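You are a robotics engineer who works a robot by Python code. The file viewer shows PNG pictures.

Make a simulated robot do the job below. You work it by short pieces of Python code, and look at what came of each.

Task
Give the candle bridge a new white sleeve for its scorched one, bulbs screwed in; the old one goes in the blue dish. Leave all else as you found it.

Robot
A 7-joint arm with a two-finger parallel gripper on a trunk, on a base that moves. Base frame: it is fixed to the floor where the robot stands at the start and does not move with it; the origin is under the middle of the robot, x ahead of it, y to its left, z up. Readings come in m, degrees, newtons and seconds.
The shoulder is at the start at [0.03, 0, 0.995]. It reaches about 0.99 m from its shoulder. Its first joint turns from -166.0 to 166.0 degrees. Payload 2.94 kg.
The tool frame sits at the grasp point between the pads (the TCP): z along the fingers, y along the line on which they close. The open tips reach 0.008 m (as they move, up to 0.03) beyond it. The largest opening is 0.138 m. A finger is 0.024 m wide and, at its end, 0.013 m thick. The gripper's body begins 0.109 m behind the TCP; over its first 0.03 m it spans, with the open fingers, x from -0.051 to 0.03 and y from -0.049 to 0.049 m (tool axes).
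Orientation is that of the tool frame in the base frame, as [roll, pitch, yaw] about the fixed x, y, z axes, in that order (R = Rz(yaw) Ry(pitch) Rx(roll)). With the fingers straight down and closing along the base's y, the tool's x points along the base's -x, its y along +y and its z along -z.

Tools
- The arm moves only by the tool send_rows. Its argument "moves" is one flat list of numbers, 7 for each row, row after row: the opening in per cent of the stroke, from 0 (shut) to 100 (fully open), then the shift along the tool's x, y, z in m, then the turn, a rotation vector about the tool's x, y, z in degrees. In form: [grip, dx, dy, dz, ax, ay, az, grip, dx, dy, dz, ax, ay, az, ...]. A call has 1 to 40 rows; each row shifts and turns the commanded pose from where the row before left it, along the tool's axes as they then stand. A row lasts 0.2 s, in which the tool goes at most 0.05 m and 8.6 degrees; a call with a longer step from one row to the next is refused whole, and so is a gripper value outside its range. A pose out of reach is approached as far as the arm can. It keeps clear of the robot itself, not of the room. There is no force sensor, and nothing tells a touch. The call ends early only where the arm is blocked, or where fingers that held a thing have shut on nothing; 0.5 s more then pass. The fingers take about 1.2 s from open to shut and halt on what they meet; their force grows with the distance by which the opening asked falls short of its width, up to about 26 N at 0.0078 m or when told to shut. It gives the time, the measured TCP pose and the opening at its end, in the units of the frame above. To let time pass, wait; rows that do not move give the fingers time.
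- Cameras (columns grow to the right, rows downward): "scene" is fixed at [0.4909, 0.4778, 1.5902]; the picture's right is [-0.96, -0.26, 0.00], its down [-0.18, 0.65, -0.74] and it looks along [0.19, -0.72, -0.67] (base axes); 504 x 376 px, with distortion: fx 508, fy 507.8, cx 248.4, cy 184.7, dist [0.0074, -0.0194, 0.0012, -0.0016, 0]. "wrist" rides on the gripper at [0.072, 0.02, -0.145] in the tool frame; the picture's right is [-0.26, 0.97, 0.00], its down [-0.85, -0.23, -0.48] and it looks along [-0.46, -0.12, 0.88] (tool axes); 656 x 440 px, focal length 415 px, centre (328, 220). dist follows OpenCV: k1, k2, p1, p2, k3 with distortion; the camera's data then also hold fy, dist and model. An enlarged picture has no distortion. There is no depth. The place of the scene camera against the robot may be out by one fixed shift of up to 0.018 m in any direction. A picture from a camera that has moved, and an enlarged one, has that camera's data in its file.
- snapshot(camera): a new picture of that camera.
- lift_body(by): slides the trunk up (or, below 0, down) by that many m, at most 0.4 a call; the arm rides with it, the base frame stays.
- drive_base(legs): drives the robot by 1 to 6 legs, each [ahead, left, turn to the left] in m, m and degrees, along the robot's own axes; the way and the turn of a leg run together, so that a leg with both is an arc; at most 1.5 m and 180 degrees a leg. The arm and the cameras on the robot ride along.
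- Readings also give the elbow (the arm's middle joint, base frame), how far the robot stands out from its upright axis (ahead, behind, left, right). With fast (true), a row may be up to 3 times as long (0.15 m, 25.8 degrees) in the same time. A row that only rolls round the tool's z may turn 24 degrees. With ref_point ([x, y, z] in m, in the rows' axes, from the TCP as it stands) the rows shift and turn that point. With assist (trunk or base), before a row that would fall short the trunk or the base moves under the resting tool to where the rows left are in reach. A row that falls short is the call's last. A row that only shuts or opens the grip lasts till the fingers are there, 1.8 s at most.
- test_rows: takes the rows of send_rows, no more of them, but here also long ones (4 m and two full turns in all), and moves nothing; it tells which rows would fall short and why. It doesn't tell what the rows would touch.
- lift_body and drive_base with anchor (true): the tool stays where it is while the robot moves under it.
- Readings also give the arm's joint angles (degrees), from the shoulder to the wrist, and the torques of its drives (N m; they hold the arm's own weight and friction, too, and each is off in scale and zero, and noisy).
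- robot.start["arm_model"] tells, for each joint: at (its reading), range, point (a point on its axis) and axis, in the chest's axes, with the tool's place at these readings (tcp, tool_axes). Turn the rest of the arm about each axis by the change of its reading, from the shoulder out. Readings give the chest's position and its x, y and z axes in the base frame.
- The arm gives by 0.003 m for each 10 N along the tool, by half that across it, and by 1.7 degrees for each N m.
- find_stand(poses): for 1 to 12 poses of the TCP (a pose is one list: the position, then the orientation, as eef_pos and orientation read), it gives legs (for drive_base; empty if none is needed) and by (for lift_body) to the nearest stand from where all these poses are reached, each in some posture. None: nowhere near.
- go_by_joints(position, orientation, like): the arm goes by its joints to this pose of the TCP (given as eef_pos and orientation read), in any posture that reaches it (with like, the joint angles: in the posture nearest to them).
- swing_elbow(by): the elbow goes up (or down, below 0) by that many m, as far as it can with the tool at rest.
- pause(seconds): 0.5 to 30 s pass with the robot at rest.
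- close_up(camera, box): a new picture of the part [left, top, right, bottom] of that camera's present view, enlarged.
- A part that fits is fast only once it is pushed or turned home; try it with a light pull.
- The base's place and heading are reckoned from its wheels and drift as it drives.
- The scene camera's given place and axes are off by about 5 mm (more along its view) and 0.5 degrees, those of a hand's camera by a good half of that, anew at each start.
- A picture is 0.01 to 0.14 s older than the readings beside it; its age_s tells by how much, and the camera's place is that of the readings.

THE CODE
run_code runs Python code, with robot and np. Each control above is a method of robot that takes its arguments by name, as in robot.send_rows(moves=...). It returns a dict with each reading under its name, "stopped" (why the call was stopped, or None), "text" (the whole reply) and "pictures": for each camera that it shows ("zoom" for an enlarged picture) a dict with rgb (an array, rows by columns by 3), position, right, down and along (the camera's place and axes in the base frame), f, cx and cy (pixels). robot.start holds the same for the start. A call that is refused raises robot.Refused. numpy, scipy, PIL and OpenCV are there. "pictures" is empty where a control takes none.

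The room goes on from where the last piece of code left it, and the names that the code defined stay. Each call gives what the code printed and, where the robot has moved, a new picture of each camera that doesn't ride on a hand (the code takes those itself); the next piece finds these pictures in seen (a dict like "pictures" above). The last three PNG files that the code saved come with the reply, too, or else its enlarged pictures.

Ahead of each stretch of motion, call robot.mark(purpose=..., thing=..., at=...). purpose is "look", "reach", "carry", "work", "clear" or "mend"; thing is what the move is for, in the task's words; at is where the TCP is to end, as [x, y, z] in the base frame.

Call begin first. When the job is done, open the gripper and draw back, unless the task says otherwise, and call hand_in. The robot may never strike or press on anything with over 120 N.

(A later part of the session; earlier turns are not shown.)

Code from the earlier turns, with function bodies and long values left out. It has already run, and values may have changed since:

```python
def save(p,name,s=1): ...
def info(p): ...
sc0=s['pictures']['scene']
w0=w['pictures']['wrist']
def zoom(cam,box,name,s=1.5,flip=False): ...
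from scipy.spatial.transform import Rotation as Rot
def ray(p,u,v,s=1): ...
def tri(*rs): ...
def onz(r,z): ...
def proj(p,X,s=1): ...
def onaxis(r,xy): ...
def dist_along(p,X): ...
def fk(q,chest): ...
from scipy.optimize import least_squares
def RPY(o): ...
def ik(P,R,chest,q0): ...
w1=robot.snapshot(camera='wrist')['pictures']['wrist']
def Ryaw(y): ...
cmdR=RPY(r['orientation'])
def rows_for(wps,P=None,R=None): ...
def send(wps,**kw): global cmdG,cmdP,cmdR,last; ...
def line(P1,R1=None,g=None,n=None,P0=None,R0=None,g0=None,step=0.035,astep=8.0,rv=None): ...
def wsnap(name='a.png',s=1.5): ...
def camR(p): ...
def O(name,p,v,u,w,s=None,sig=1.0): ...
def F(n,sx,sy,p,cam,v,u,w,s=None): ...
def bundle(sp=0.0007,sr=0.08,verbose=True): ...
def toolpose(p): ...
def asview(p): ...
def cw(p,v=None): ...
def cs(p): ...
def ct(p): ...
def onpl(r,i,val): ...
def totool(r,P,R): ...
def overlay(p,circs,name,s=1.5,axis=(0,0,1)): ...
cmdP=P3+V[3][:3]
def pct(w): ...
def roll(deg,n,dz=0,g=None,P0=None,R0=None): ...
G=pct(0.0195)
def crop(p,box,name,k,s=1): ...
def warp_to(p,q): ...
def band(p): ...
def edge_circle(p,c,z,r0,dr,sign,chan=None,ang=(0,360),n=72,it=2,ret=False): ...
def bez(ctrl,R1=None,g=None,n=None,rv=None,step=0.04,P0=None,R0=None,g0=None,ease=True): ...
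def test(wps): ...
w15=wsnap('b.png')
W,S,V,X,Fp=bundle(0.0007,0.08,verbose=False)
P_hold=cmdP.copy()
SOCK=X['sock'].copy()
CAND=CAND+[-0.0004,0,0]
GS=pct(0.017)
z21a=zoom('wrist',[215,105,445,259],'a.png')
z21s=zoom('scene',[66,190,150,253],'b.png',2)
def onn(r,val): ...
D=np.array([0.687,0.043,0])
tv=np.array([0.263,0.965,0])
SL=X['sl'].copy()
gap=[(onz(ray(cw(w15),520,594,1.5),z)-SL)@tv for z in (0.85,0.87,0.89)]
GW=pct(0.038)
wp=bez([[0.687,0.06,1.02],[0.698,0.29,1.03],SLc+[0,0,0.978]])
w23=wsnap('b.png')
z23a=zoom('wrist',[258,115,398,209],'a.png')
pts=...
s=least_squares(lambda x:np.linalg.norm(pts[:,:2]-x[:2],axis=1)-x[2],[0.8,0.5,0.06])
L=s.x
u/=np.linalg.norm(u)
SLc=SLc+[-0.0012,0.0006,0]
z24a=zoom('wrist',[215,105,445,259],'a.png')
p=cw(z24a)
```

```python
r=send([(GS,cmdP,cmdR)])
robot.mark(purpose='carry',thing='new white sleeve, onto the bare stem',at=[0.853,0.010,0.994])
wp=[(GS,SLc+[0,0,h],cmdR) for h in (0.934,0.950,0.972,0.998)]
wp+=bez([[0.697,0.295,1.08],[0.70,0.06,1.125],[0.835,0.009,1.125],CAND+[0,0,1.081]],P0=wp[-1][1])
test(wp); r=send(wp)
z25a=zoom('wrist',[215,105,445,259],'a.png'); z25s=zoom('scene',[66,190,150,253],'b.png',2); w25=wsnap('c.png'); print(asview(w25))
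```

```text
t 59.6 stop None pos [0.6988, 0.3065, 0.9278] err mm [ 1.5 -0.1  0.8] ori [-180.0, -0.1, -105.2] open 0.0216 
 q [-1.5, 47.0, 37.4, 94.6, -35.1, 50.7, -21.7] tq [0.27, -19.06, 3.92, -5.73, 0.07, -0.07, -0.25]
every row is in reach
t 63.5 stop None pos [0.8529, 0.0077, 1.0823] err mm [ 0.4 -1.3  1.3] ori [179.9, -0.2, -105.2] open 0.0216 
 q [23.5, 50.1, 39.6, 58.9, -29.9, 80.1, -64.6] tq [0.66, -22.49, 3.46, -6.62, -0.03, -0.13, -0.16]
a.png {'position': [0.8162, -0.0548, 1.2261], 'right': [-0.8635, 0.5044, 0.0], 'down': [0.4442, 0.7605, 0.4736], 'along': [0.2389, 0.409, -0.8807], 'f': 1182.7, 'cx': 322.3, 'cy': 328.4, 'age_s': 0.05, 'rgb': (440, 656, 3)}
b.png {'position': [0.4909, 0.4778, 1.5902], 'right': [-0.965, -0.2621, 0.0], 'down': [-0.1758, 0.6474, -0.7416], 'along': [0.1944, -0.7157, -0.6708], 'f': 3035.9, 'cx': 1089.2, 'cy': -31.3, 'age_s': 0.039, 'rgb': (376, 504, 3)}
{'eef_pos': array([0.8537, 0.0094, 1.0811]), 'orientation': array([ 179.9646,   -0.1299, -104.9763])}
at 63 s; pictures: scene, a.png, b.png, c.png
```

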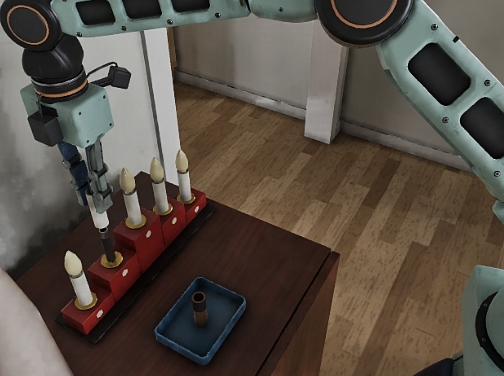

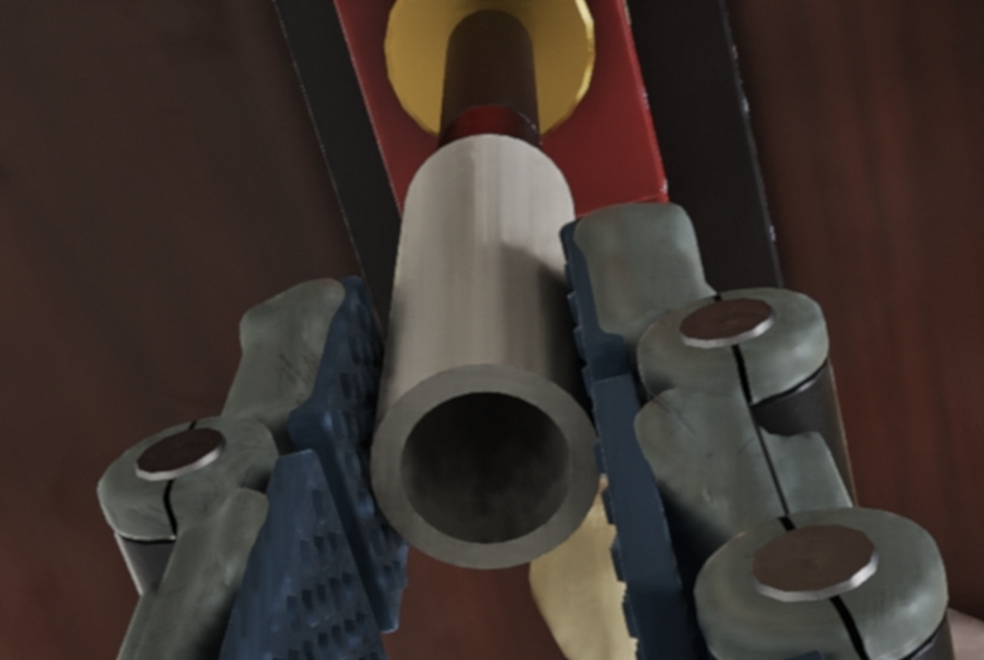

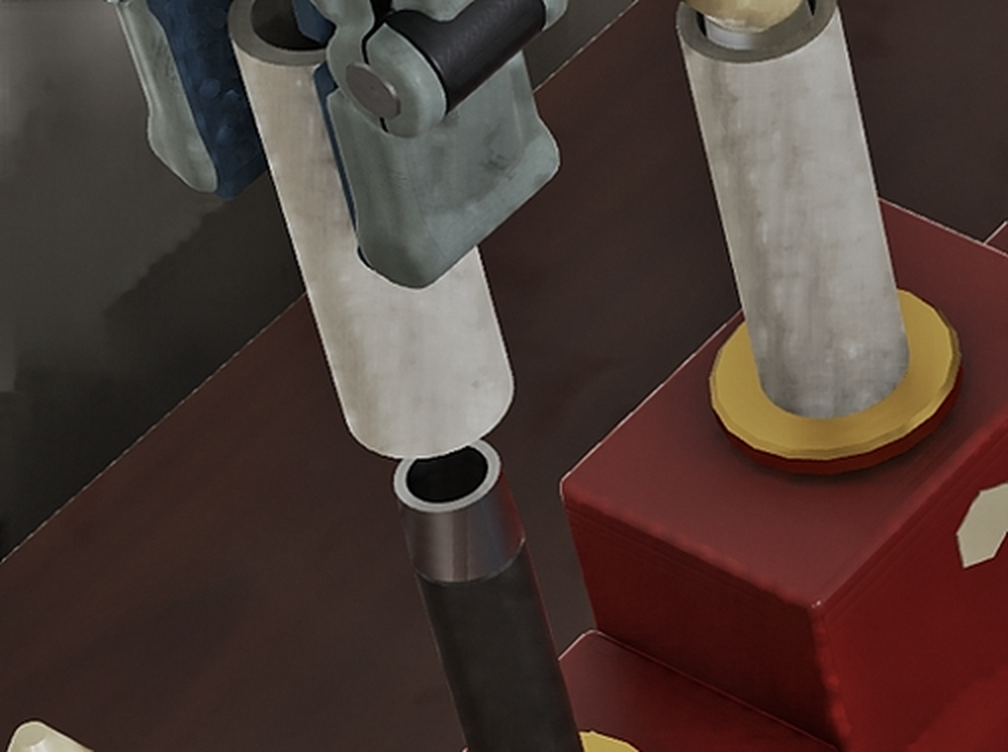

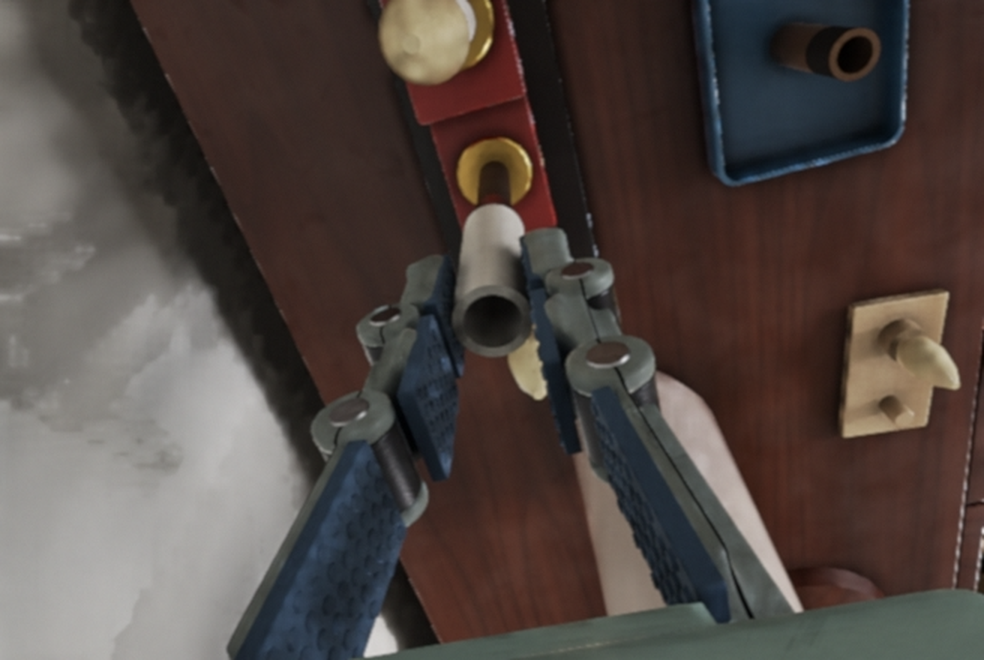

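```python
from scipy.ndimage import map_coordinates,gaussian_filter
def arc_fit(p,c,z,r0,dr,sign,ang,chan=None,n=40):
    g=p['rgb'].astype(float); g=g.mean(2) if chan is None else g@np.array(chan); g=gaussian_filter(g,0.7); c=np.array(c[:2],float)
    for _ in range(3):
        pts=[];rs=np.linspace(r0-dr,r0+dr,81)
        for a in np.radians(np.linspace(*ang,n)):
            Xs=np.c_[c[0]+rs*np.cos(a),c[1]+rs*np.sin(a),np.full(81,z)];uv=proj(p,Xs)-0.5
            v=map_coordinates(g,[uv[:,1],uv[:,0]],order=3,mode='nearest',prefilter=False);i=np.argmax(np.gradient(v)*sign)
            if 0<i<80: pts.append(Xs[i,:2])
        pts=np.array(pts); s=least_squares(lambda x:(np.linalg.norm(pts-x,axis=1)-r0)*1e3,c,loss='cauchy',f_scale=0.1,x_scale=1e-3); c=s.x; dr*=0.7
    return np.r_[c,z],round(float(np.median(np.abs(s.fun))),3)
z25b=robot.close_up(camera='wrist',box=[258,85,398,179])['pictures']['zoom']; save(z25b,'a.png',1.5)
ps=cs(z25s); sk=arc_fit(ps,SOCK,SOCK[2],0.00525,0.001,1,(40,220)); print('socket (scene)',sk)
print('band (scene) z',[(z,arc_fit(ps,SOCK,z,0.0069,0.0015,-1,(70,190))) for z in (0.9823,0.9833)])
print('top in tool',edge_circle(ct(z25a),[0,0],0.001,0.0079,0.001,1),edge_circle(ct(z25a),[0,0],0.001,0.0109,0.001,-1,ang=(120,270)))
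sb=arc_fit(ct(z25b),[0,0],0.071,0.0109,0.0015,-1,(-60,90)); print('bottom in tool',sb)
P,R=toolpose(z25b); sbw=P+R@sb[0]; print('bottom world (wrist)',sbw)
for dz in (-0.001,0,0.001):
    a=arc_fit(ps,SOCK,sbw[2]+dz,0.0109,0.002,-1,(55,200))
    b=arc_fit(cw(z25b),SOCK,0.9228-dz,0.0069,0.002,1,(-170,-70),chan=(1,1,-1))
    print(dz,'scene: sleeve-socket',(a[0]-sk[0])[:2]*1e3,a[1],'wrist: sleeve-stem foot',(sbw-b[0])[:2]*1e3,b[1])
print('old sleeve ref',(arc_fit(cs(z21s),SOCK,sbw[2]-0.005,0.0109,0.002,-1,(55,200),chan=(1,0,-1))[0]-sk[0])*1e3)
```

```text
socket (scene) (array([0.8536, 0.01  , 0.9953]), 0.024)
band (scene) z [(0.9823, (array([0.8535, 0.0105, 0.9823]), 0.014)), (0.9833, (array([0.8542, 0.0116, 0.9833]), 0.275))]
top in tool (array([ 0.0004, -0.0001,  0.001 ]), np.float64(0.007948620527534067), np.float64(0.018418832103679443), 70) (array([0.001 , 0.0006, 0.001 ]), np.float64(0.011533171948377718), np.float64(0.06081888392146795), 64)
bottom in tool (array([ 0.0001, -0.0001,  0.071 ]), 0.02)
bottom world (wrist) [0.8537 0.0091 1.0101]
-0.001 scene: sleeve-socket [-0.0616 -0.7246] 0.038 wrist: sleeve-stem foot [-0.1895 -0.2598] 0.048
0 scene: sleeve-socket [-0.6911  0.0722] 0.043 wrist: sleeve-stem foot [-0.305  -0.4584] 0.048
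0.001 scene: sleeve-socket [-1.3173  0.871 ] 0.047 wrist: sleeve-stem foot [-0.4137 -0.6543] 0.05
old sleeve ref [-0.485  -0.4289  9.7926]
at 63 s; pictures: a.png
```

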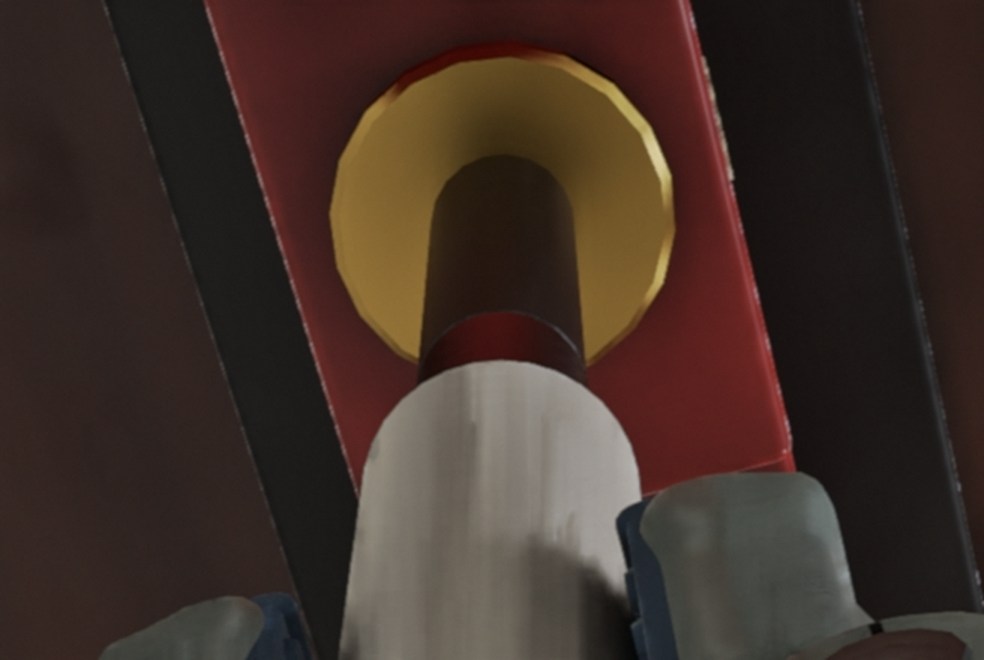

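```python
CAND=CAND+[0.0002,0.0003,0]
r=send([(GS,CAND+[0,0,h],cmdR) for h in (1.075,1.069,1.064,1.059)])
z26a=zoom('wrist',[215,105,445,259],'a.png'); z26s=zoom('scene',[66,190,150,253],'b.png',2); print(asview(z26a))
print(edge_circle(ct(z26a),[0,0],0.001,0.0079,0.001,1))
```

```text
t 64.6 stop None pos [0.8542, 0.009, 1.0586] err mm [ 1.5 -0.3 -0.4] ori [-180.0, -0.2, -105.2] open 0.0216 
 q [23.7, 50.9, 39.0, 61.1, -30.2, 77.2, -64.1] tq [0.0, -21.77, 3.31, -7.15, 0.05, -0.16, -0.23]
a.png {'position': [0.8161, -0.0566, 1.2043], 'right': [-0.863, 0.5051, -0.0005], 'down': [0.4447, 0.7603, 0.4735], 'along': [0.2396, 0.4085, -0.8808], 'f': 1182.7, 'cx': 322.3, 'cy': 328.4, 'age_s': 0.03, 'rgb': (440, 656, 3)}
b.png {'position': [0.4909, 0.4778, 1.5902], 'right': [-0.965, -0.2621, 0.0], 'down': [-0.1758, 0.6474, -0.7416], 'along': [0.1944, -0.7157, -0.6708], 'f': 3035.9, 'cx': 1089.2, 'cy': -31.3, 'age_s': 0.052, 'rgb': (376, 504, 3)}
{'eef_pos': array([0.8537, 0.0075, 1.0593]), 'orientation': array([ 179.9905,   -0.1441, -105.026 ])}
(array([ 0.0004, -0.0001,  0.001 ]), np.float64(0.007948085541886028), np.float64(0.015941036873939017), 70)
at 65 s; pictures: scene, a.png, b.png
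```

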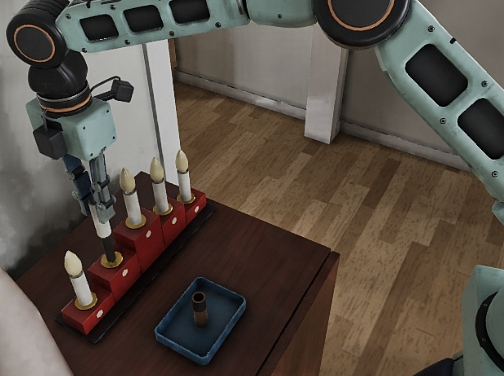

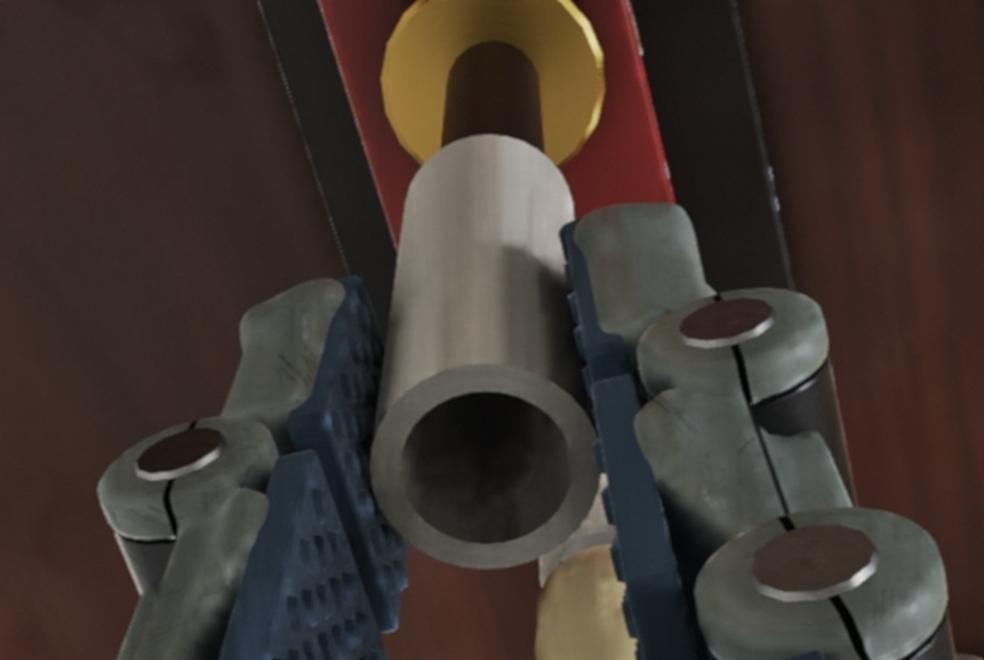

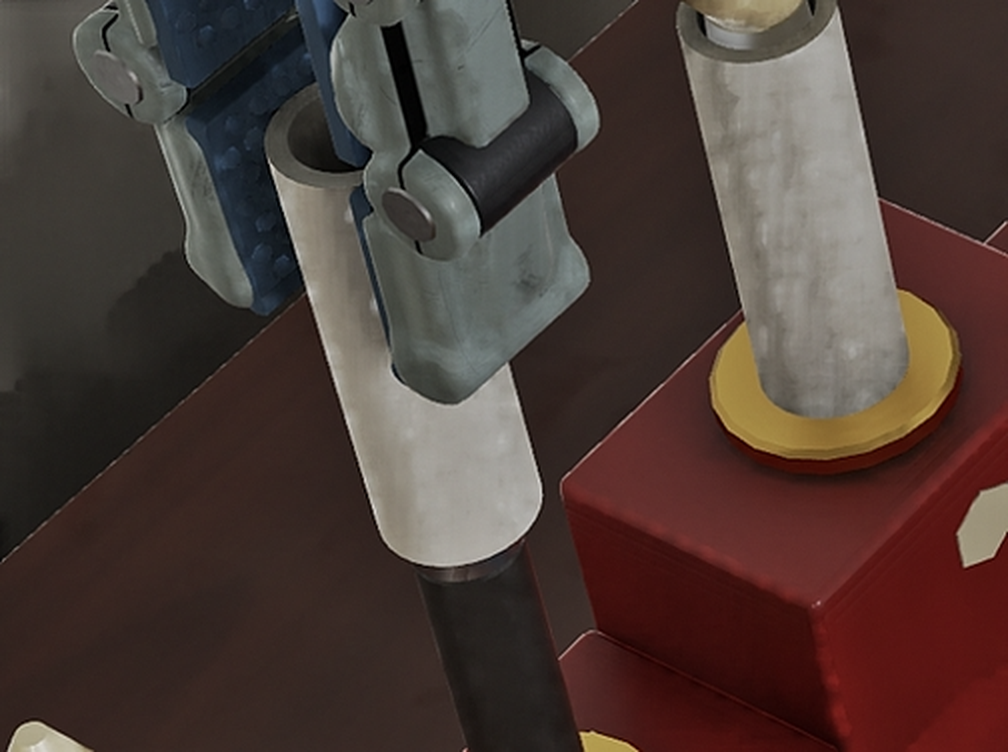

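```python
CAND=CAND+[-0.0003,0.0001,0]
robot.mark(purpose='work',thing='new white sleeve (slide it home)',at=[0.853,0.010,0.993])
r=send([(GS,CAND+[0,0,h],cmdR) for h in (1.047,1.031,1.015,1.003,0.996,0.9925)])
z27a=zoom('wrist',[215,135,445,289],'a.png'); z27s=zoom('scene',[50,190,170,280],'b.png',2); print(asview(z27a))
```

```text
t 66.0 stop None pos [0.8516, 0.0099, 0.9951] err mm [-0.8  0.5  2.6] ori [-180.0, -0.1, -105.2] open 0.0216 
 q [24.4, 54.9, 38.7, 65.7, -33.1, 69.9, -61.9] tq [-0.15, -20.47, 2.86, -5.4, -0.05, -0.22, -0.16]
a.png {'position': [0.8153, -0.0547, 1.1405], 'right': [-0.8627, 0.5057, -0.0024], 'down': [0.4441, 0.76, 0.4745], 'along': [0.2419, 0.4082, -0.8803], 'f': 1182.7, 'cx': 322.3, 'cy': 242.8, 'age_s': 0.027, 'rgb': (440, 656, 3)}
b.png {'position': [0.4909, 0.4778, 1.5902], 'right': [-0.965, -0.2621, 0.0], 'down': [-0.1758, 0.6474, -0.7416], 'along': [0.1944, -0.7157, -0.6708], 'f': 2125.7, 'cx': 829.7, 'cy': -22.0, 'age_s': 0.049, 'rgb': (376, 504, 3)}
{'eef_pos': array([0.8532, 0.0094, 0.9956]), 'orientation': array([-179.8838,   -0.1138, -105.0652])}
at 66 s; pictures: scene, a.png, b.png
```

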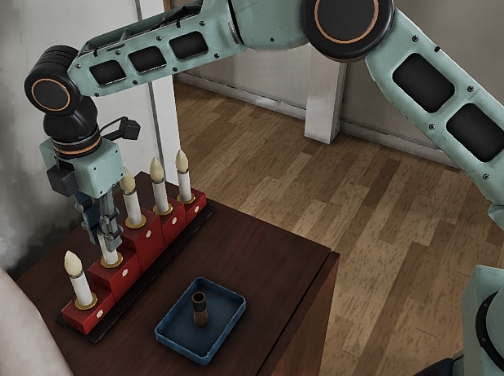

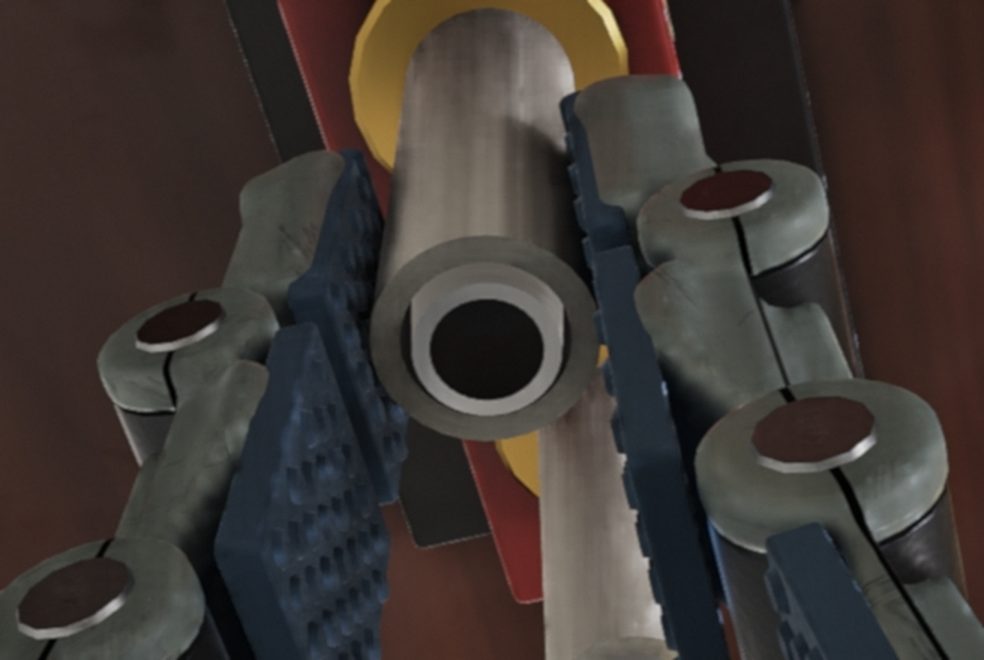

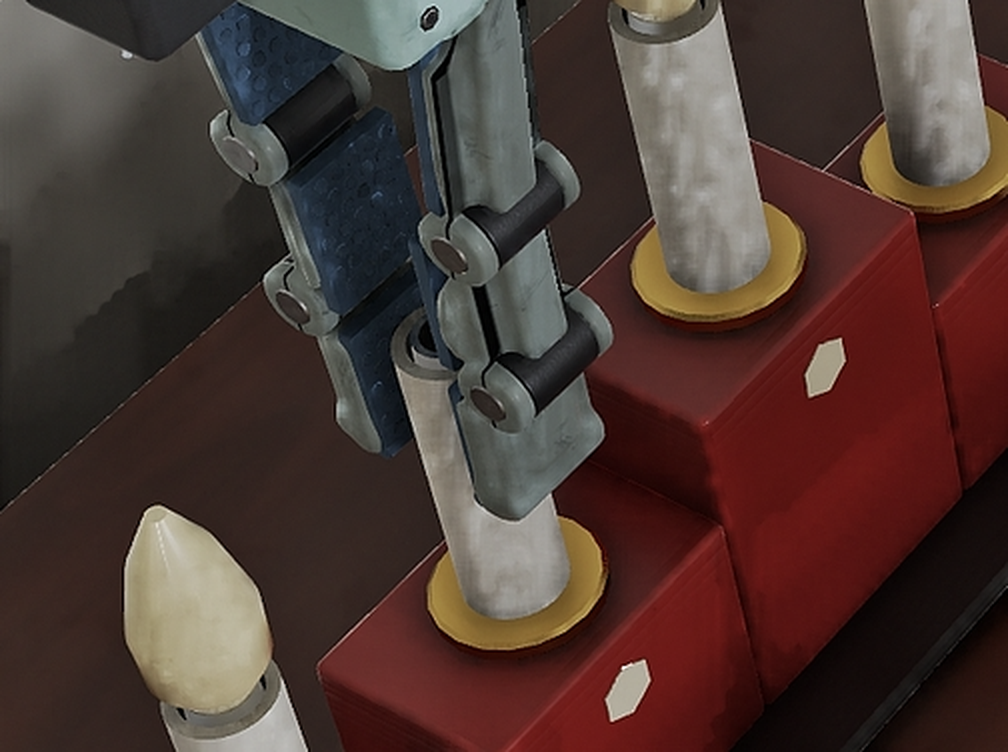

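```python
robot.mark(purpose='clear',thing='new white sleeve on the bridge',at=[0.853,0.010,1.045])
r=send([(GW,cmdP,cmdR)]+[(GW,CAND+[0,0,h],cmdR) for h in (1.004,1.025,1.046)])
z28a=zoom('wrist',[258,115,398,209],'c.png')
robot.mark(purpose='reach',thing='bulb in the holder',at=[0.681,0.254,0.904])
Hc=np.array([P_hold[0]-0.0004,P_hold[1]+0.0003,0])
wp=bez([[0.84,0.009,1.10],[0.70,0.05,1.10],[0.68,0.24,1.05],Hc+[0,0,0.965]])
test(wp); r=send(wp)
w29=wsnap('b.png'); z29a=zoom('wrist',[258,105,398,199],'a.png'); print(asview(w29))
```

```text
t 67.7 stop None pos [0.8534, 0.0079, 1.0467] err mm [ 1.  -1.5  0.7] ori [-179.9, -0.1, -105.0] open 0.038 
 q [24.3, 51.6, 39.5, 62.5, -31.2, 75.4, -63.4] tq [-0.45, -22.21, 3.3, -6.97, 0.02, 0.02, -0.24]
c.png {'position': [0.8153, -0.0559, 1.1916], 'right': [-0.8631, 0.505, -0.0037], 'down': [0.4426, 0.76, 0.476], 'along': [0.2431, 0.4092, -0.8795], 'f': 1941.0, 'cx': 328.0, 'cy': 491.5, 'age_s': 0.023, 'rgb': (440, 656, 3)}
every row is in reach
t 70.6 stop None pos [0.6824, 0.2539, 0.9667] err mm [2.6 0.4 1.7] ori [-179.9, -0.2, -105.3] open 0.038 
 q [6.9, 38.8, 40.2, 102.8, -31.9, 50.4, -26.6] tq [-0.24, -17.26, 3.12, -5.53, -0.01, -0.13, -0.19]
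a.png {'position': [0.6436, 0.1902, 1.1098], 'right': [-0.8625, 0.506, -0.0041], 'down': [0.4441, 0.7608, 0.4733], 'along': [0.2427, 0.4064, -0.8809], 'f': 1941.0, 'cx': 328.0, 'cy': 538.3, 'age_s': 0.049, 'rgb': (440, 656, 3)}
{'eef_pos': array([0.6817, 0.2539, 0.9648]), 'orientation': array([-179.8128,   -0.2128, -105.0874])}
at 71 s; pictures: scene, c.png, b.png, a.png
```

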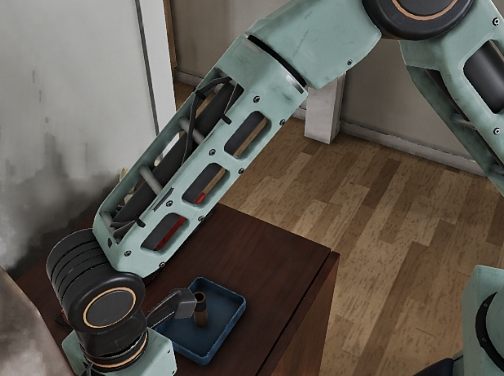

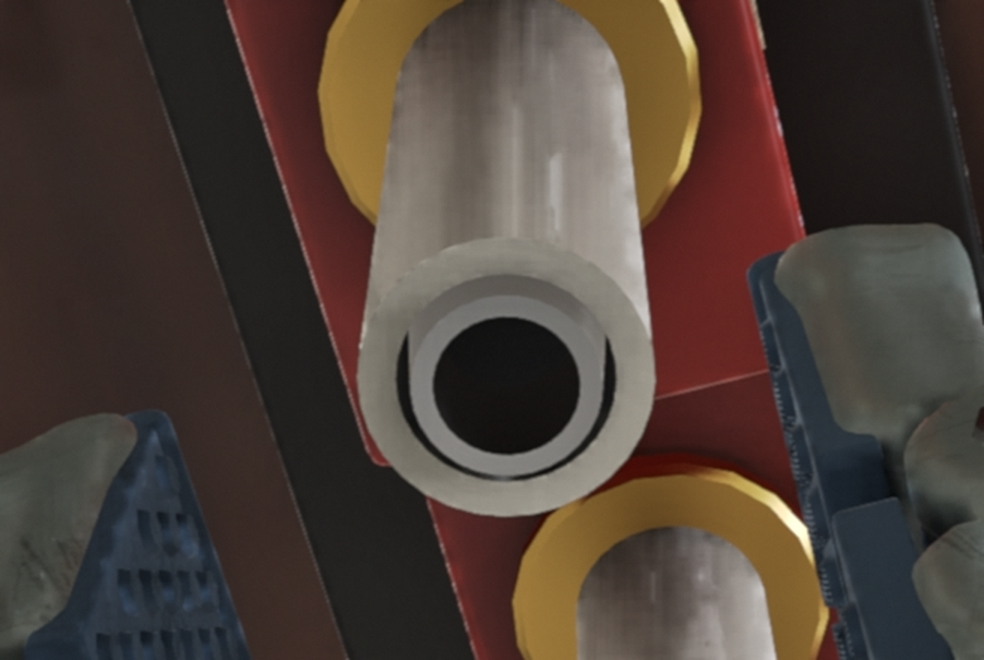

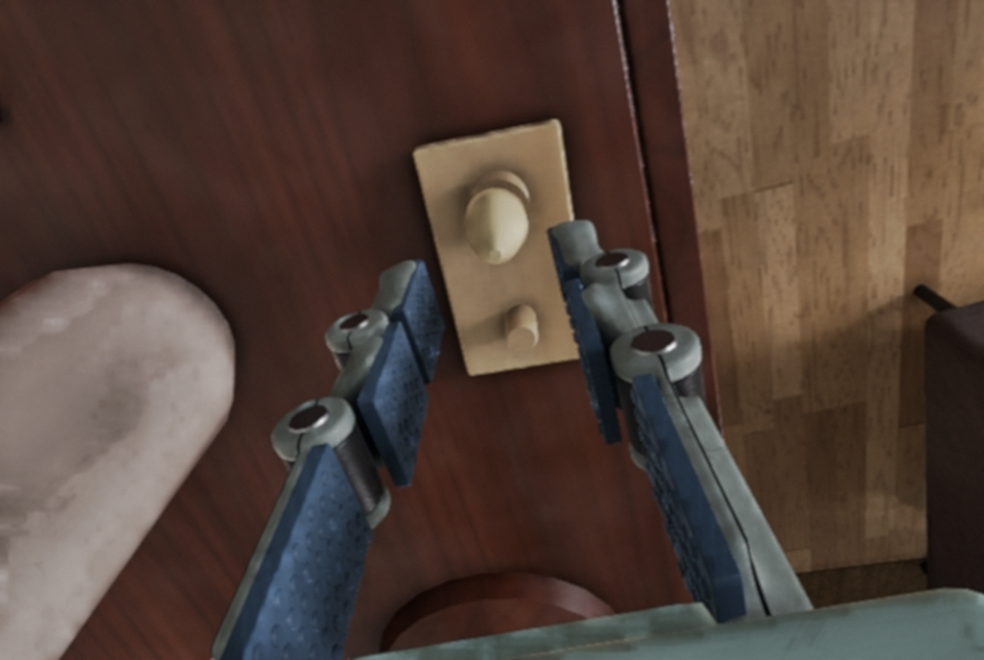

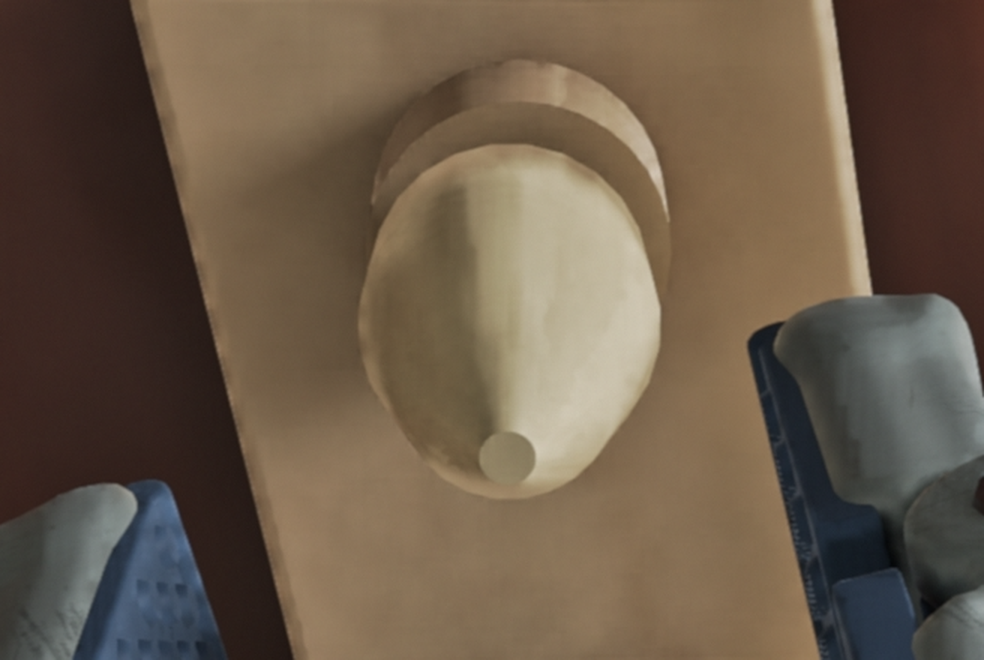

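```python
tipw=onz(ray(cw(z29a),508,458,1.5),0.9188); P,R=toolpose(z29a); d=tipw-P; print(tipw,d)
assert np.abs(d[:2]).max()<0.003
Hc=Hc+[d[0],d[1],0]
r=send([(GW,Hc+[0,0,h],cmdR) for h in (0.947,0.925,0.910,0.9038)])
z30a=zoom('wrist',[215,135,445,289],'a.png'); print(asview(z30a))
```

```text
[0.6807 0.2526 0.9188] [-0.001  -0.0013 -0.046 ]
t 71.8 stop None pos [0.6796, 0.2533, 0.9041] err mm [0.9 1.1 0.3] ori [-179.9, -0.2, -105.3] open 0.038 
 q [4.5, 44.9, 36.5, 104.1, -37.6, 43.8, -22.6] tq [0.71, -18.7, 3.06, -4.95, -0.02, -0.18, -0.22]
a.png {'position': [0.6422, 0.1893, 1.0478], 'right': [-0.8627, 0.5057, -0.0036], 'down': [0.4438, 0.7607, 0.4737], 'along': [0.2423, 0.4071, -0.8807], 'f': 1182.7, 'cx': 322.3, 'cy': 242.8, 'age_s': 0.046, 'rgb': (440, 656, 3)}
{'eef_pos': array([0.6802, 0.2532, 0.9028]), 'orientation': array([-179.834 ,   -0.1799, -105.0622])}
at 72 s; pictures: scene, a.png
```

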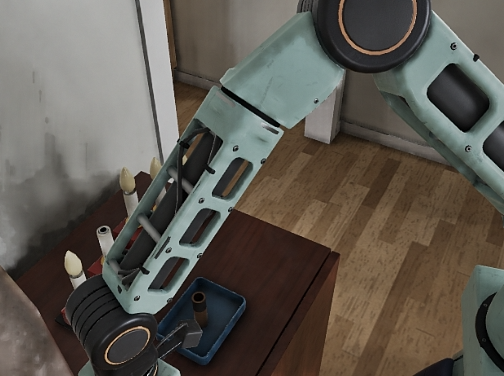

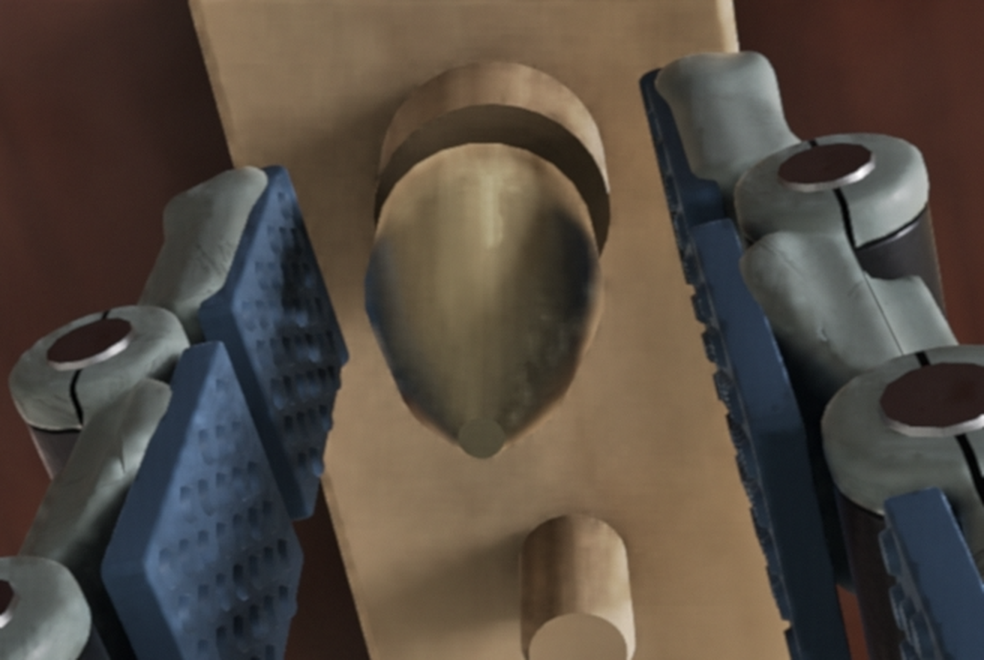

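```python
Hc=Hc+[0.0007,0.0004,0]
r=send([(24,Hc+[0,0,0.9038],cmdR),(G,Hc+[0,0,0.9038],cmdR)])
z31a=zoom('wrist',[215,135,445,289],'c.png')
assert 0.021<r['opening']<0.025
robot.mark(purpose='carry',thing='bulb, back to its socket',at=[0.853,0.010,1.034])
wp=[(G,Hc+[0,0,h],cmdR) for h in (0.910,0.924,0.945)]
wp+=bez([[0.675,0.24,1.04],[0.69,0.04,1.115],[0.83,0.009,1.115],CAND+[0,0,1.069]],Ryaw(-3),P0=wp[-1][1])
test(wp); r=send(wp); print(r['text'])
z32a=zoom('wrist',[215,105,445,259],'a.png'); z32s=zoom('scene',[66,180,150,243],'b.png',2); print(asview(z32a))
z32b=robot.close_up(camera='wrist',box=[258,85,398,179])['pictures']['zoom']
```

```text
t 72.8 stop None pos [0.6799, 0.2529, 0.9042] err mm [0.5 0.3 0.4] ori [-179.9, -0.2, -105.3] open 0.023 
 q [4.4, 45.0, 36.5, 103.9, -37.6, 43.9, -22.6] tq [-0.02, -18.14, 3.3, -5.02, 0.05, -0.14, -0.18]
c.png {'position': [0.6428, 0.189, 1.0471], 'right': [-0.8629, 0.5054, -0.0014], 'down': [0.4444, 0.7601, 0.4741], 'along': [0.2406, 0.4084, -0.8806], 'f': 1182.7, 'cx': 322.3, 'cy': 242.8, 'age_s': 0.043, 'rgb': (440, 656, 3)}
every row is in reach
t 76.6 stop None pos [0.8519, 0.0098, 1.0686] err mm [-0.5  0.4 -0.4] ori [179.8, -0.3, -3.2] open 0.023 
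 q [31.7, 57.8, 61.4, 61.1, -48.7, 84.2, -157.9] tq [-0.59, -21.34, 5.17, -5.56, 0.03, -0.02, -0.27]
time_s: 76.6
eef_pos: [0.8519, 0.0098, 1.0686]
orientation: [179.8, -0.3, -3.2]
opening: 0.023
joint angles: [31.7, 57.8, 61.4, 61.1, -48.7, 84.2, -157.9]
joint torques: [-0.59, -21.34, 5.17, -5.56, 0.03, -0.02, -0.27]
elbow: [0.5114, -0.0789, 1.3506]
joints allow a turn about the tool's z of: [360.0, -20.0]
trunk travel left (down, up): [-0.395, 0.059]
robot x, y, heading: [0.1976, 0.0564, 0.2]
stands out: [0.749, 0.283, 0.283, 0.283]
chest position: [0.1996, 0.0623, 1.1763]
chest axes: [[1.0, -0.0001, 0.0002], [0.0001, 1.0, 0.0], [-0.0002, 0.0, 1.0]]
a.png {'position': [0.9223, -0.0125, 1.2136], 'right': [-0.3155, -0.9489, 0.0019], 'down': [-0.8379, 0.2795, 0.4688], 'along': [-0.4454, 0.1463, -0.8833], 'f': 1182.7, 'cx': 322.3, 'cy': 328.4, 'age_s': 0.051, 'rgb': (440, 656, 3)}
b.png {'position': [0.4909, 0.4778, 1.5902], 'right': [-0.965, -0.2621, 0.0], 'down': [-0.1758, 0.6474, -0.7416], 'along': [0.1944, -0.7157, -0.6708], 'f': 3032.0, 'cx': 1088.4, 'cy': 28.6, 'age_s': 0.039, 'rgb': (376, 504, 3)}
{'eef_pos': array([0.8525, 0.0104, 1.0682]), 'orientation': array([179.7765,  -0.4035,  -3.0758])}
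at 77 s; pictures: scene, c.png, a.png, b.png
```

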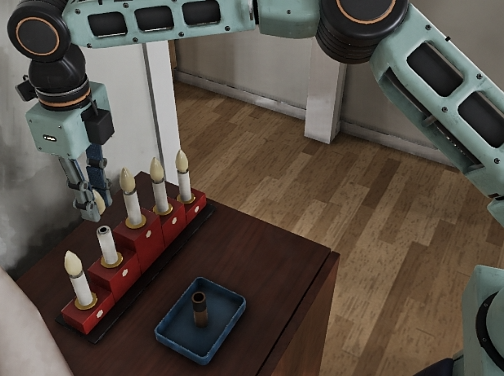

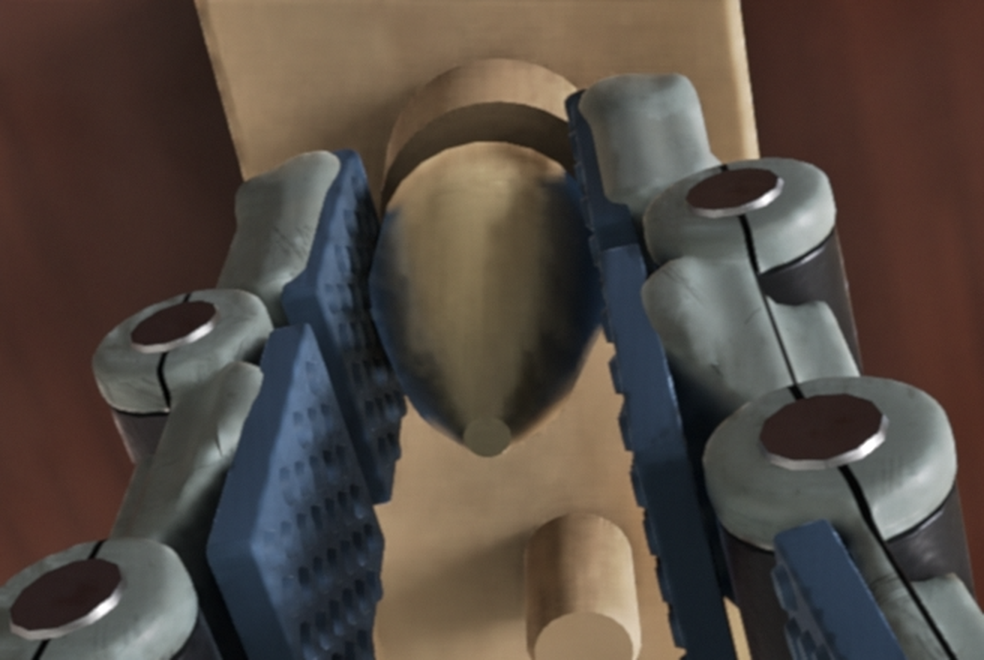

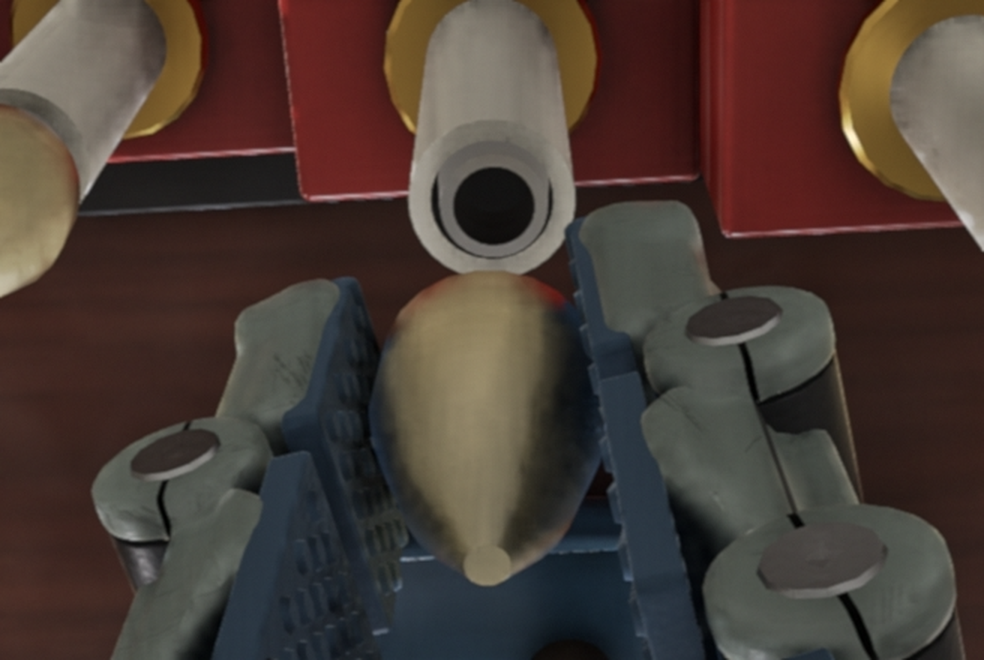

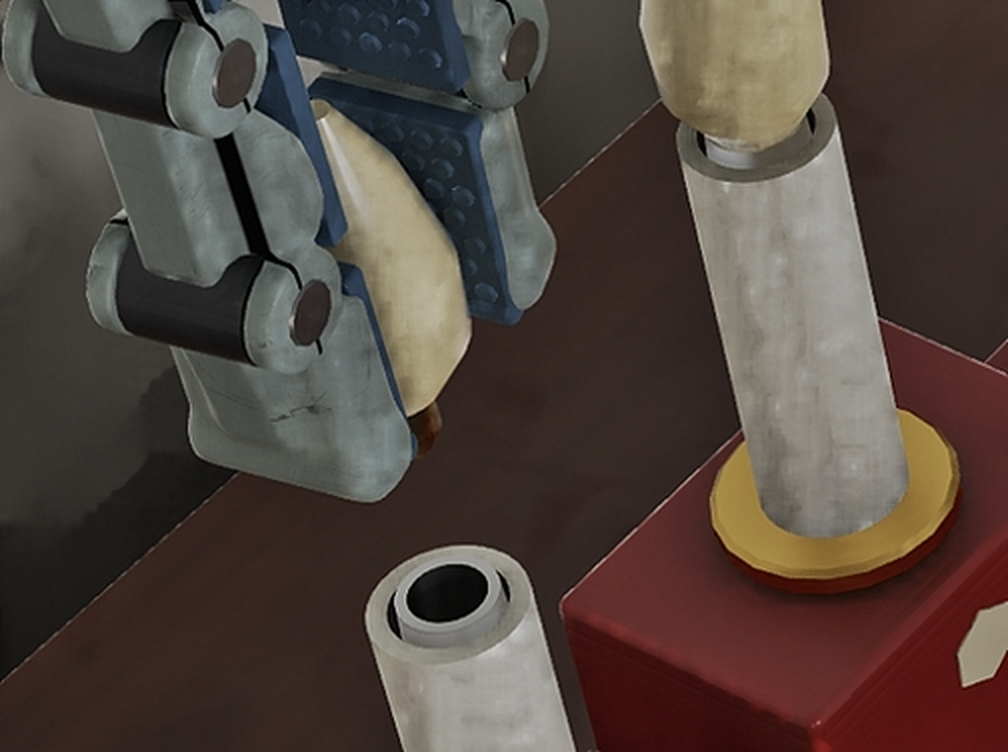

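```python
P,R=toolpose(z32b)
for dz in (-0.001,0,0.001):
    c=edge_circle(cw(z32b),SOCK,SOCK[2]+dz,0.00525,0.0015,1,it=3); print(dz,c[0]-P,R.T@(c[0]-P),c[1])
print('tip',tri(ray(cw(z32a),487,566,1.5),ray(cs(z32s),316,109,2)))
print('tip scene z',onaxis(ray(cs(z32s),316,109,2),SOCK))
for z in (-0.015,-0.016,-0.017): print(onpl(ray(ct(z32a),487,566,1.5),2,z))
print(R[:,2])
```

```text
-0.001 [ 0.0009 -0.001  -0.0739] [0.0005 0.0006 0.0739] 0.0052724270289804245
0 [ 0.0012 -0.0011 -0.0729] [0.0008 0.0007 0.0729] 0.0052474707696053904
0.001 [ 0.0016 -0.0012 -0.0719] [0.0011 0.0008 0.0719] 0.005223350525238647
tip (array([0.852 , 0.0107, 1.0834]), [0.0001, 0.0001])
tip scene z (array([0.8534, 0.0098, 1.082 ]), [0.0004, 0.0004])
[-0.0005 -0.0002 -0.015 ]
[ 0.0001 -0.     -0.016 ]
[ 0.0007  0.0001 -0.017 ]
[ 0.0068 -0.0043 -1.    ]
at 77 s; pictures: none, as the robot has not moved
```

```python
zt=np.array([0.0052,-0.0033,-1]);zt/=np.linalg.norm(zt)
cmdR=Rot.from_rotvec(np.cross([0,0,-1],zt)).as_matrix()@cmdR
CB=CAND+[0.001,-0.0009,0]
r=send([(G,CB+[0,0,h],Ryaw(-3)) for h in (1.059,1.049,1.042,1.036,1.032)])
z33a=zoom('wrist',[215,135,445,289],'a.png'); z33s=zoom('scene',[72,195,152,255],'b.png',2); print(asview(z33a))
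```

```text
t 78.2 stop None pos [0.8539, 0.0098, 1.0327] err mm [0.5 1.3 0.7] ori [-179.9, 0.4, -3.1] open 0.023 
 q [31.7, 60.2, 59.9, 62.5, -49.2, 81.2, -157.7] tq [0.4, -20.31, 4.87, -4.67, 0.18, -0.04, -0.26]
a.png {'position': [0.9256, -0.0141, 1.1763], 'right': [-0.3142, -0.9494, 0.0], 'down': [-0.8323, 0.2754, 0.4812], 'along': [-0.4568, 0.1512, -0.8766], 'f': 1182.7, 'cx': 322.3, 'cy': 242.8, 'age_s': 0.046, 'rgb': (440, 656, 3)}
b.png {'position': [0.4909, 0.4778, 1.5902], 'right': [-0.965, -0.2621, 0.0], 'down': [-0.1758, 0.6474, -0.7416], 'along': [0.1944, -0.7157, -0.6708], 'f': 3184.2, 'cx': 1105.0, 'cy': -64.0, 'age_s': 0.035, 'rgb': (376, 504, 3)}
{'eef_pos': array([0.8539, 0.0096, 1.032 ]), 'orientation': array([-179.9045,    0.3442,   -2.9973])}
at 78 s; pictures: scene, a.png, b.png
```

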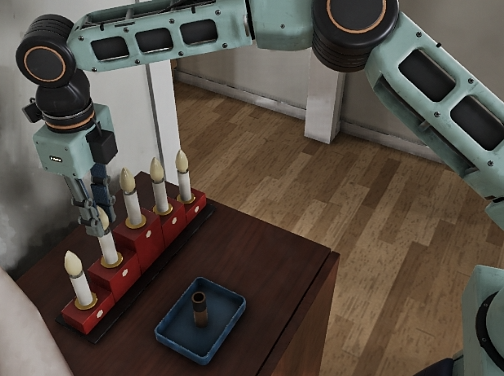

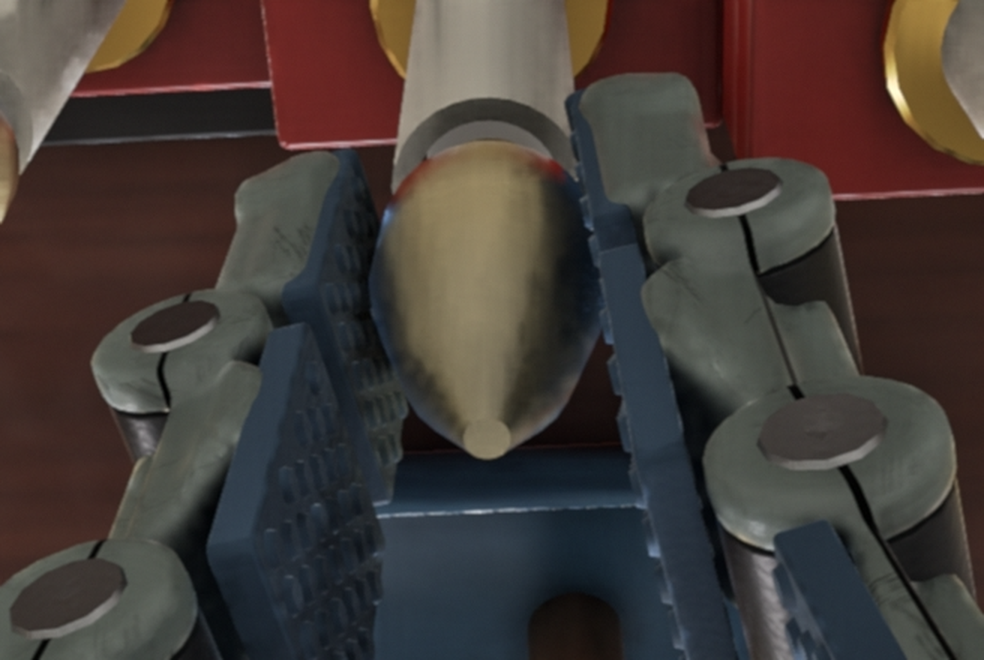

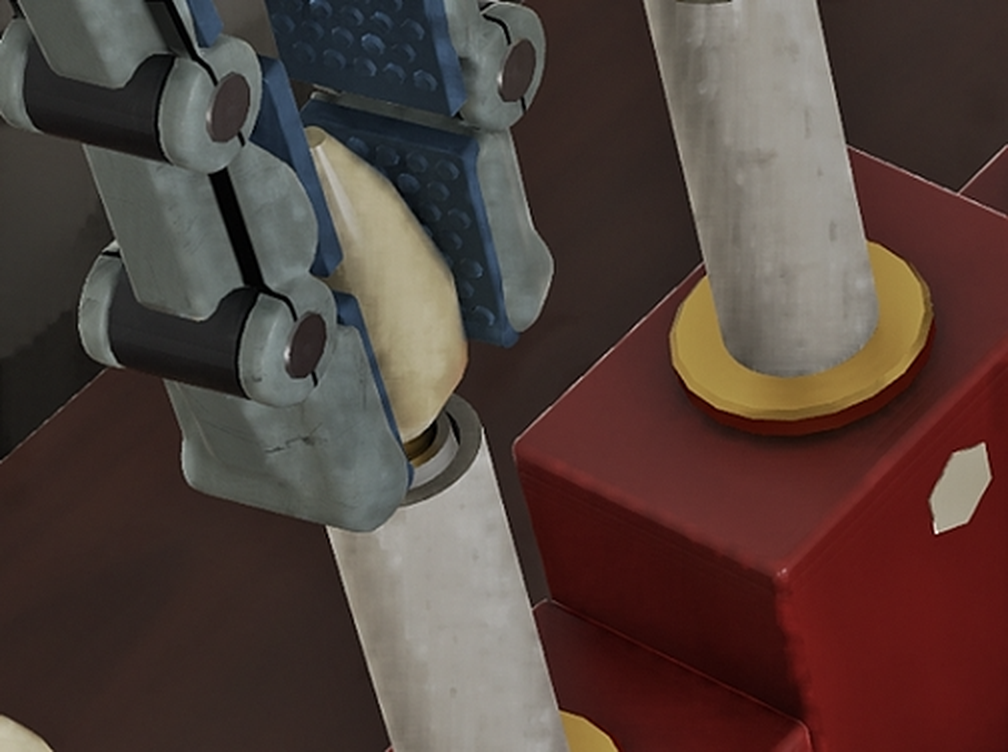

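```python
robot.mark(purpose='work',thing='bulb (screw in, first stroke)',at=[0.853,0.009,1.030])
def screw(y0,y1,n,dz,g,P0=None):
    P0=cmdP.copy() if P0 is None else P0
    return [(g,P0+[0,0,dz*s],Ryaw(y0+(y1-y0)*s)) for s in np.arange(1,n+1)/n]
cmdR=Rot.from_rotvec(-0.6*np.cross([0,0,-1],zt)).as_matrix()@cmdR
r=send(screw(-3,-186,12,-0.0009,G),fast=True)
z34a=zoom('wrist',[215,135,445,289],'a.png'); z34s=zoom('scene',[72,195,152,255],'b.png',2); print(asview(z34a))
```

```text
t 80.9 stop None pos [0.8531, 0.009, 1.0321] err mm [-0.3  0.5  1. ] ori [179.9, -0.1, 173.9] open 0.023 
 q [19.1, 49.9, 27.9, 63.2, -22.0, 71.8, 13.2] tq [-0.63, -21.55, 2.41, -7.73, 0.19, -0.8, -0.23]
a.png {'position': [0.7831, 0.0369, 1.1763], 'right': [0.3657, 0.9307, 0.0009], 'down': [0.8194, -0.3225, 0.4739], 'along': [0.4413, -0.1726, -0.8806], 'f': 1182.7, 'cx': 322.3, 'cy': 242.8, 'age_s': 0.023, 'rgb': (440, 656, 3)}
b.png {'position': [0.4909, 0.4778, 1.5902], 'right': [-0.965, -0.2621, 0.0], 'down': [-0.1758, 0.6474, -0.7416], 'along': [0.1944, -0.7157, -0.6708], 'f': 3184.2, 'cx': 1105.0, 'cy': -64.0, 'age_s': 0.045, 'rgb': (376, 504, 3)}
{'eef_pos': array([0.8523, 0.0098, 1.0313]), 'orientation': array([179.9191,  -0.1011, 173.8598])}
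at 81 s; pictures: scene, a.png, b.png
```

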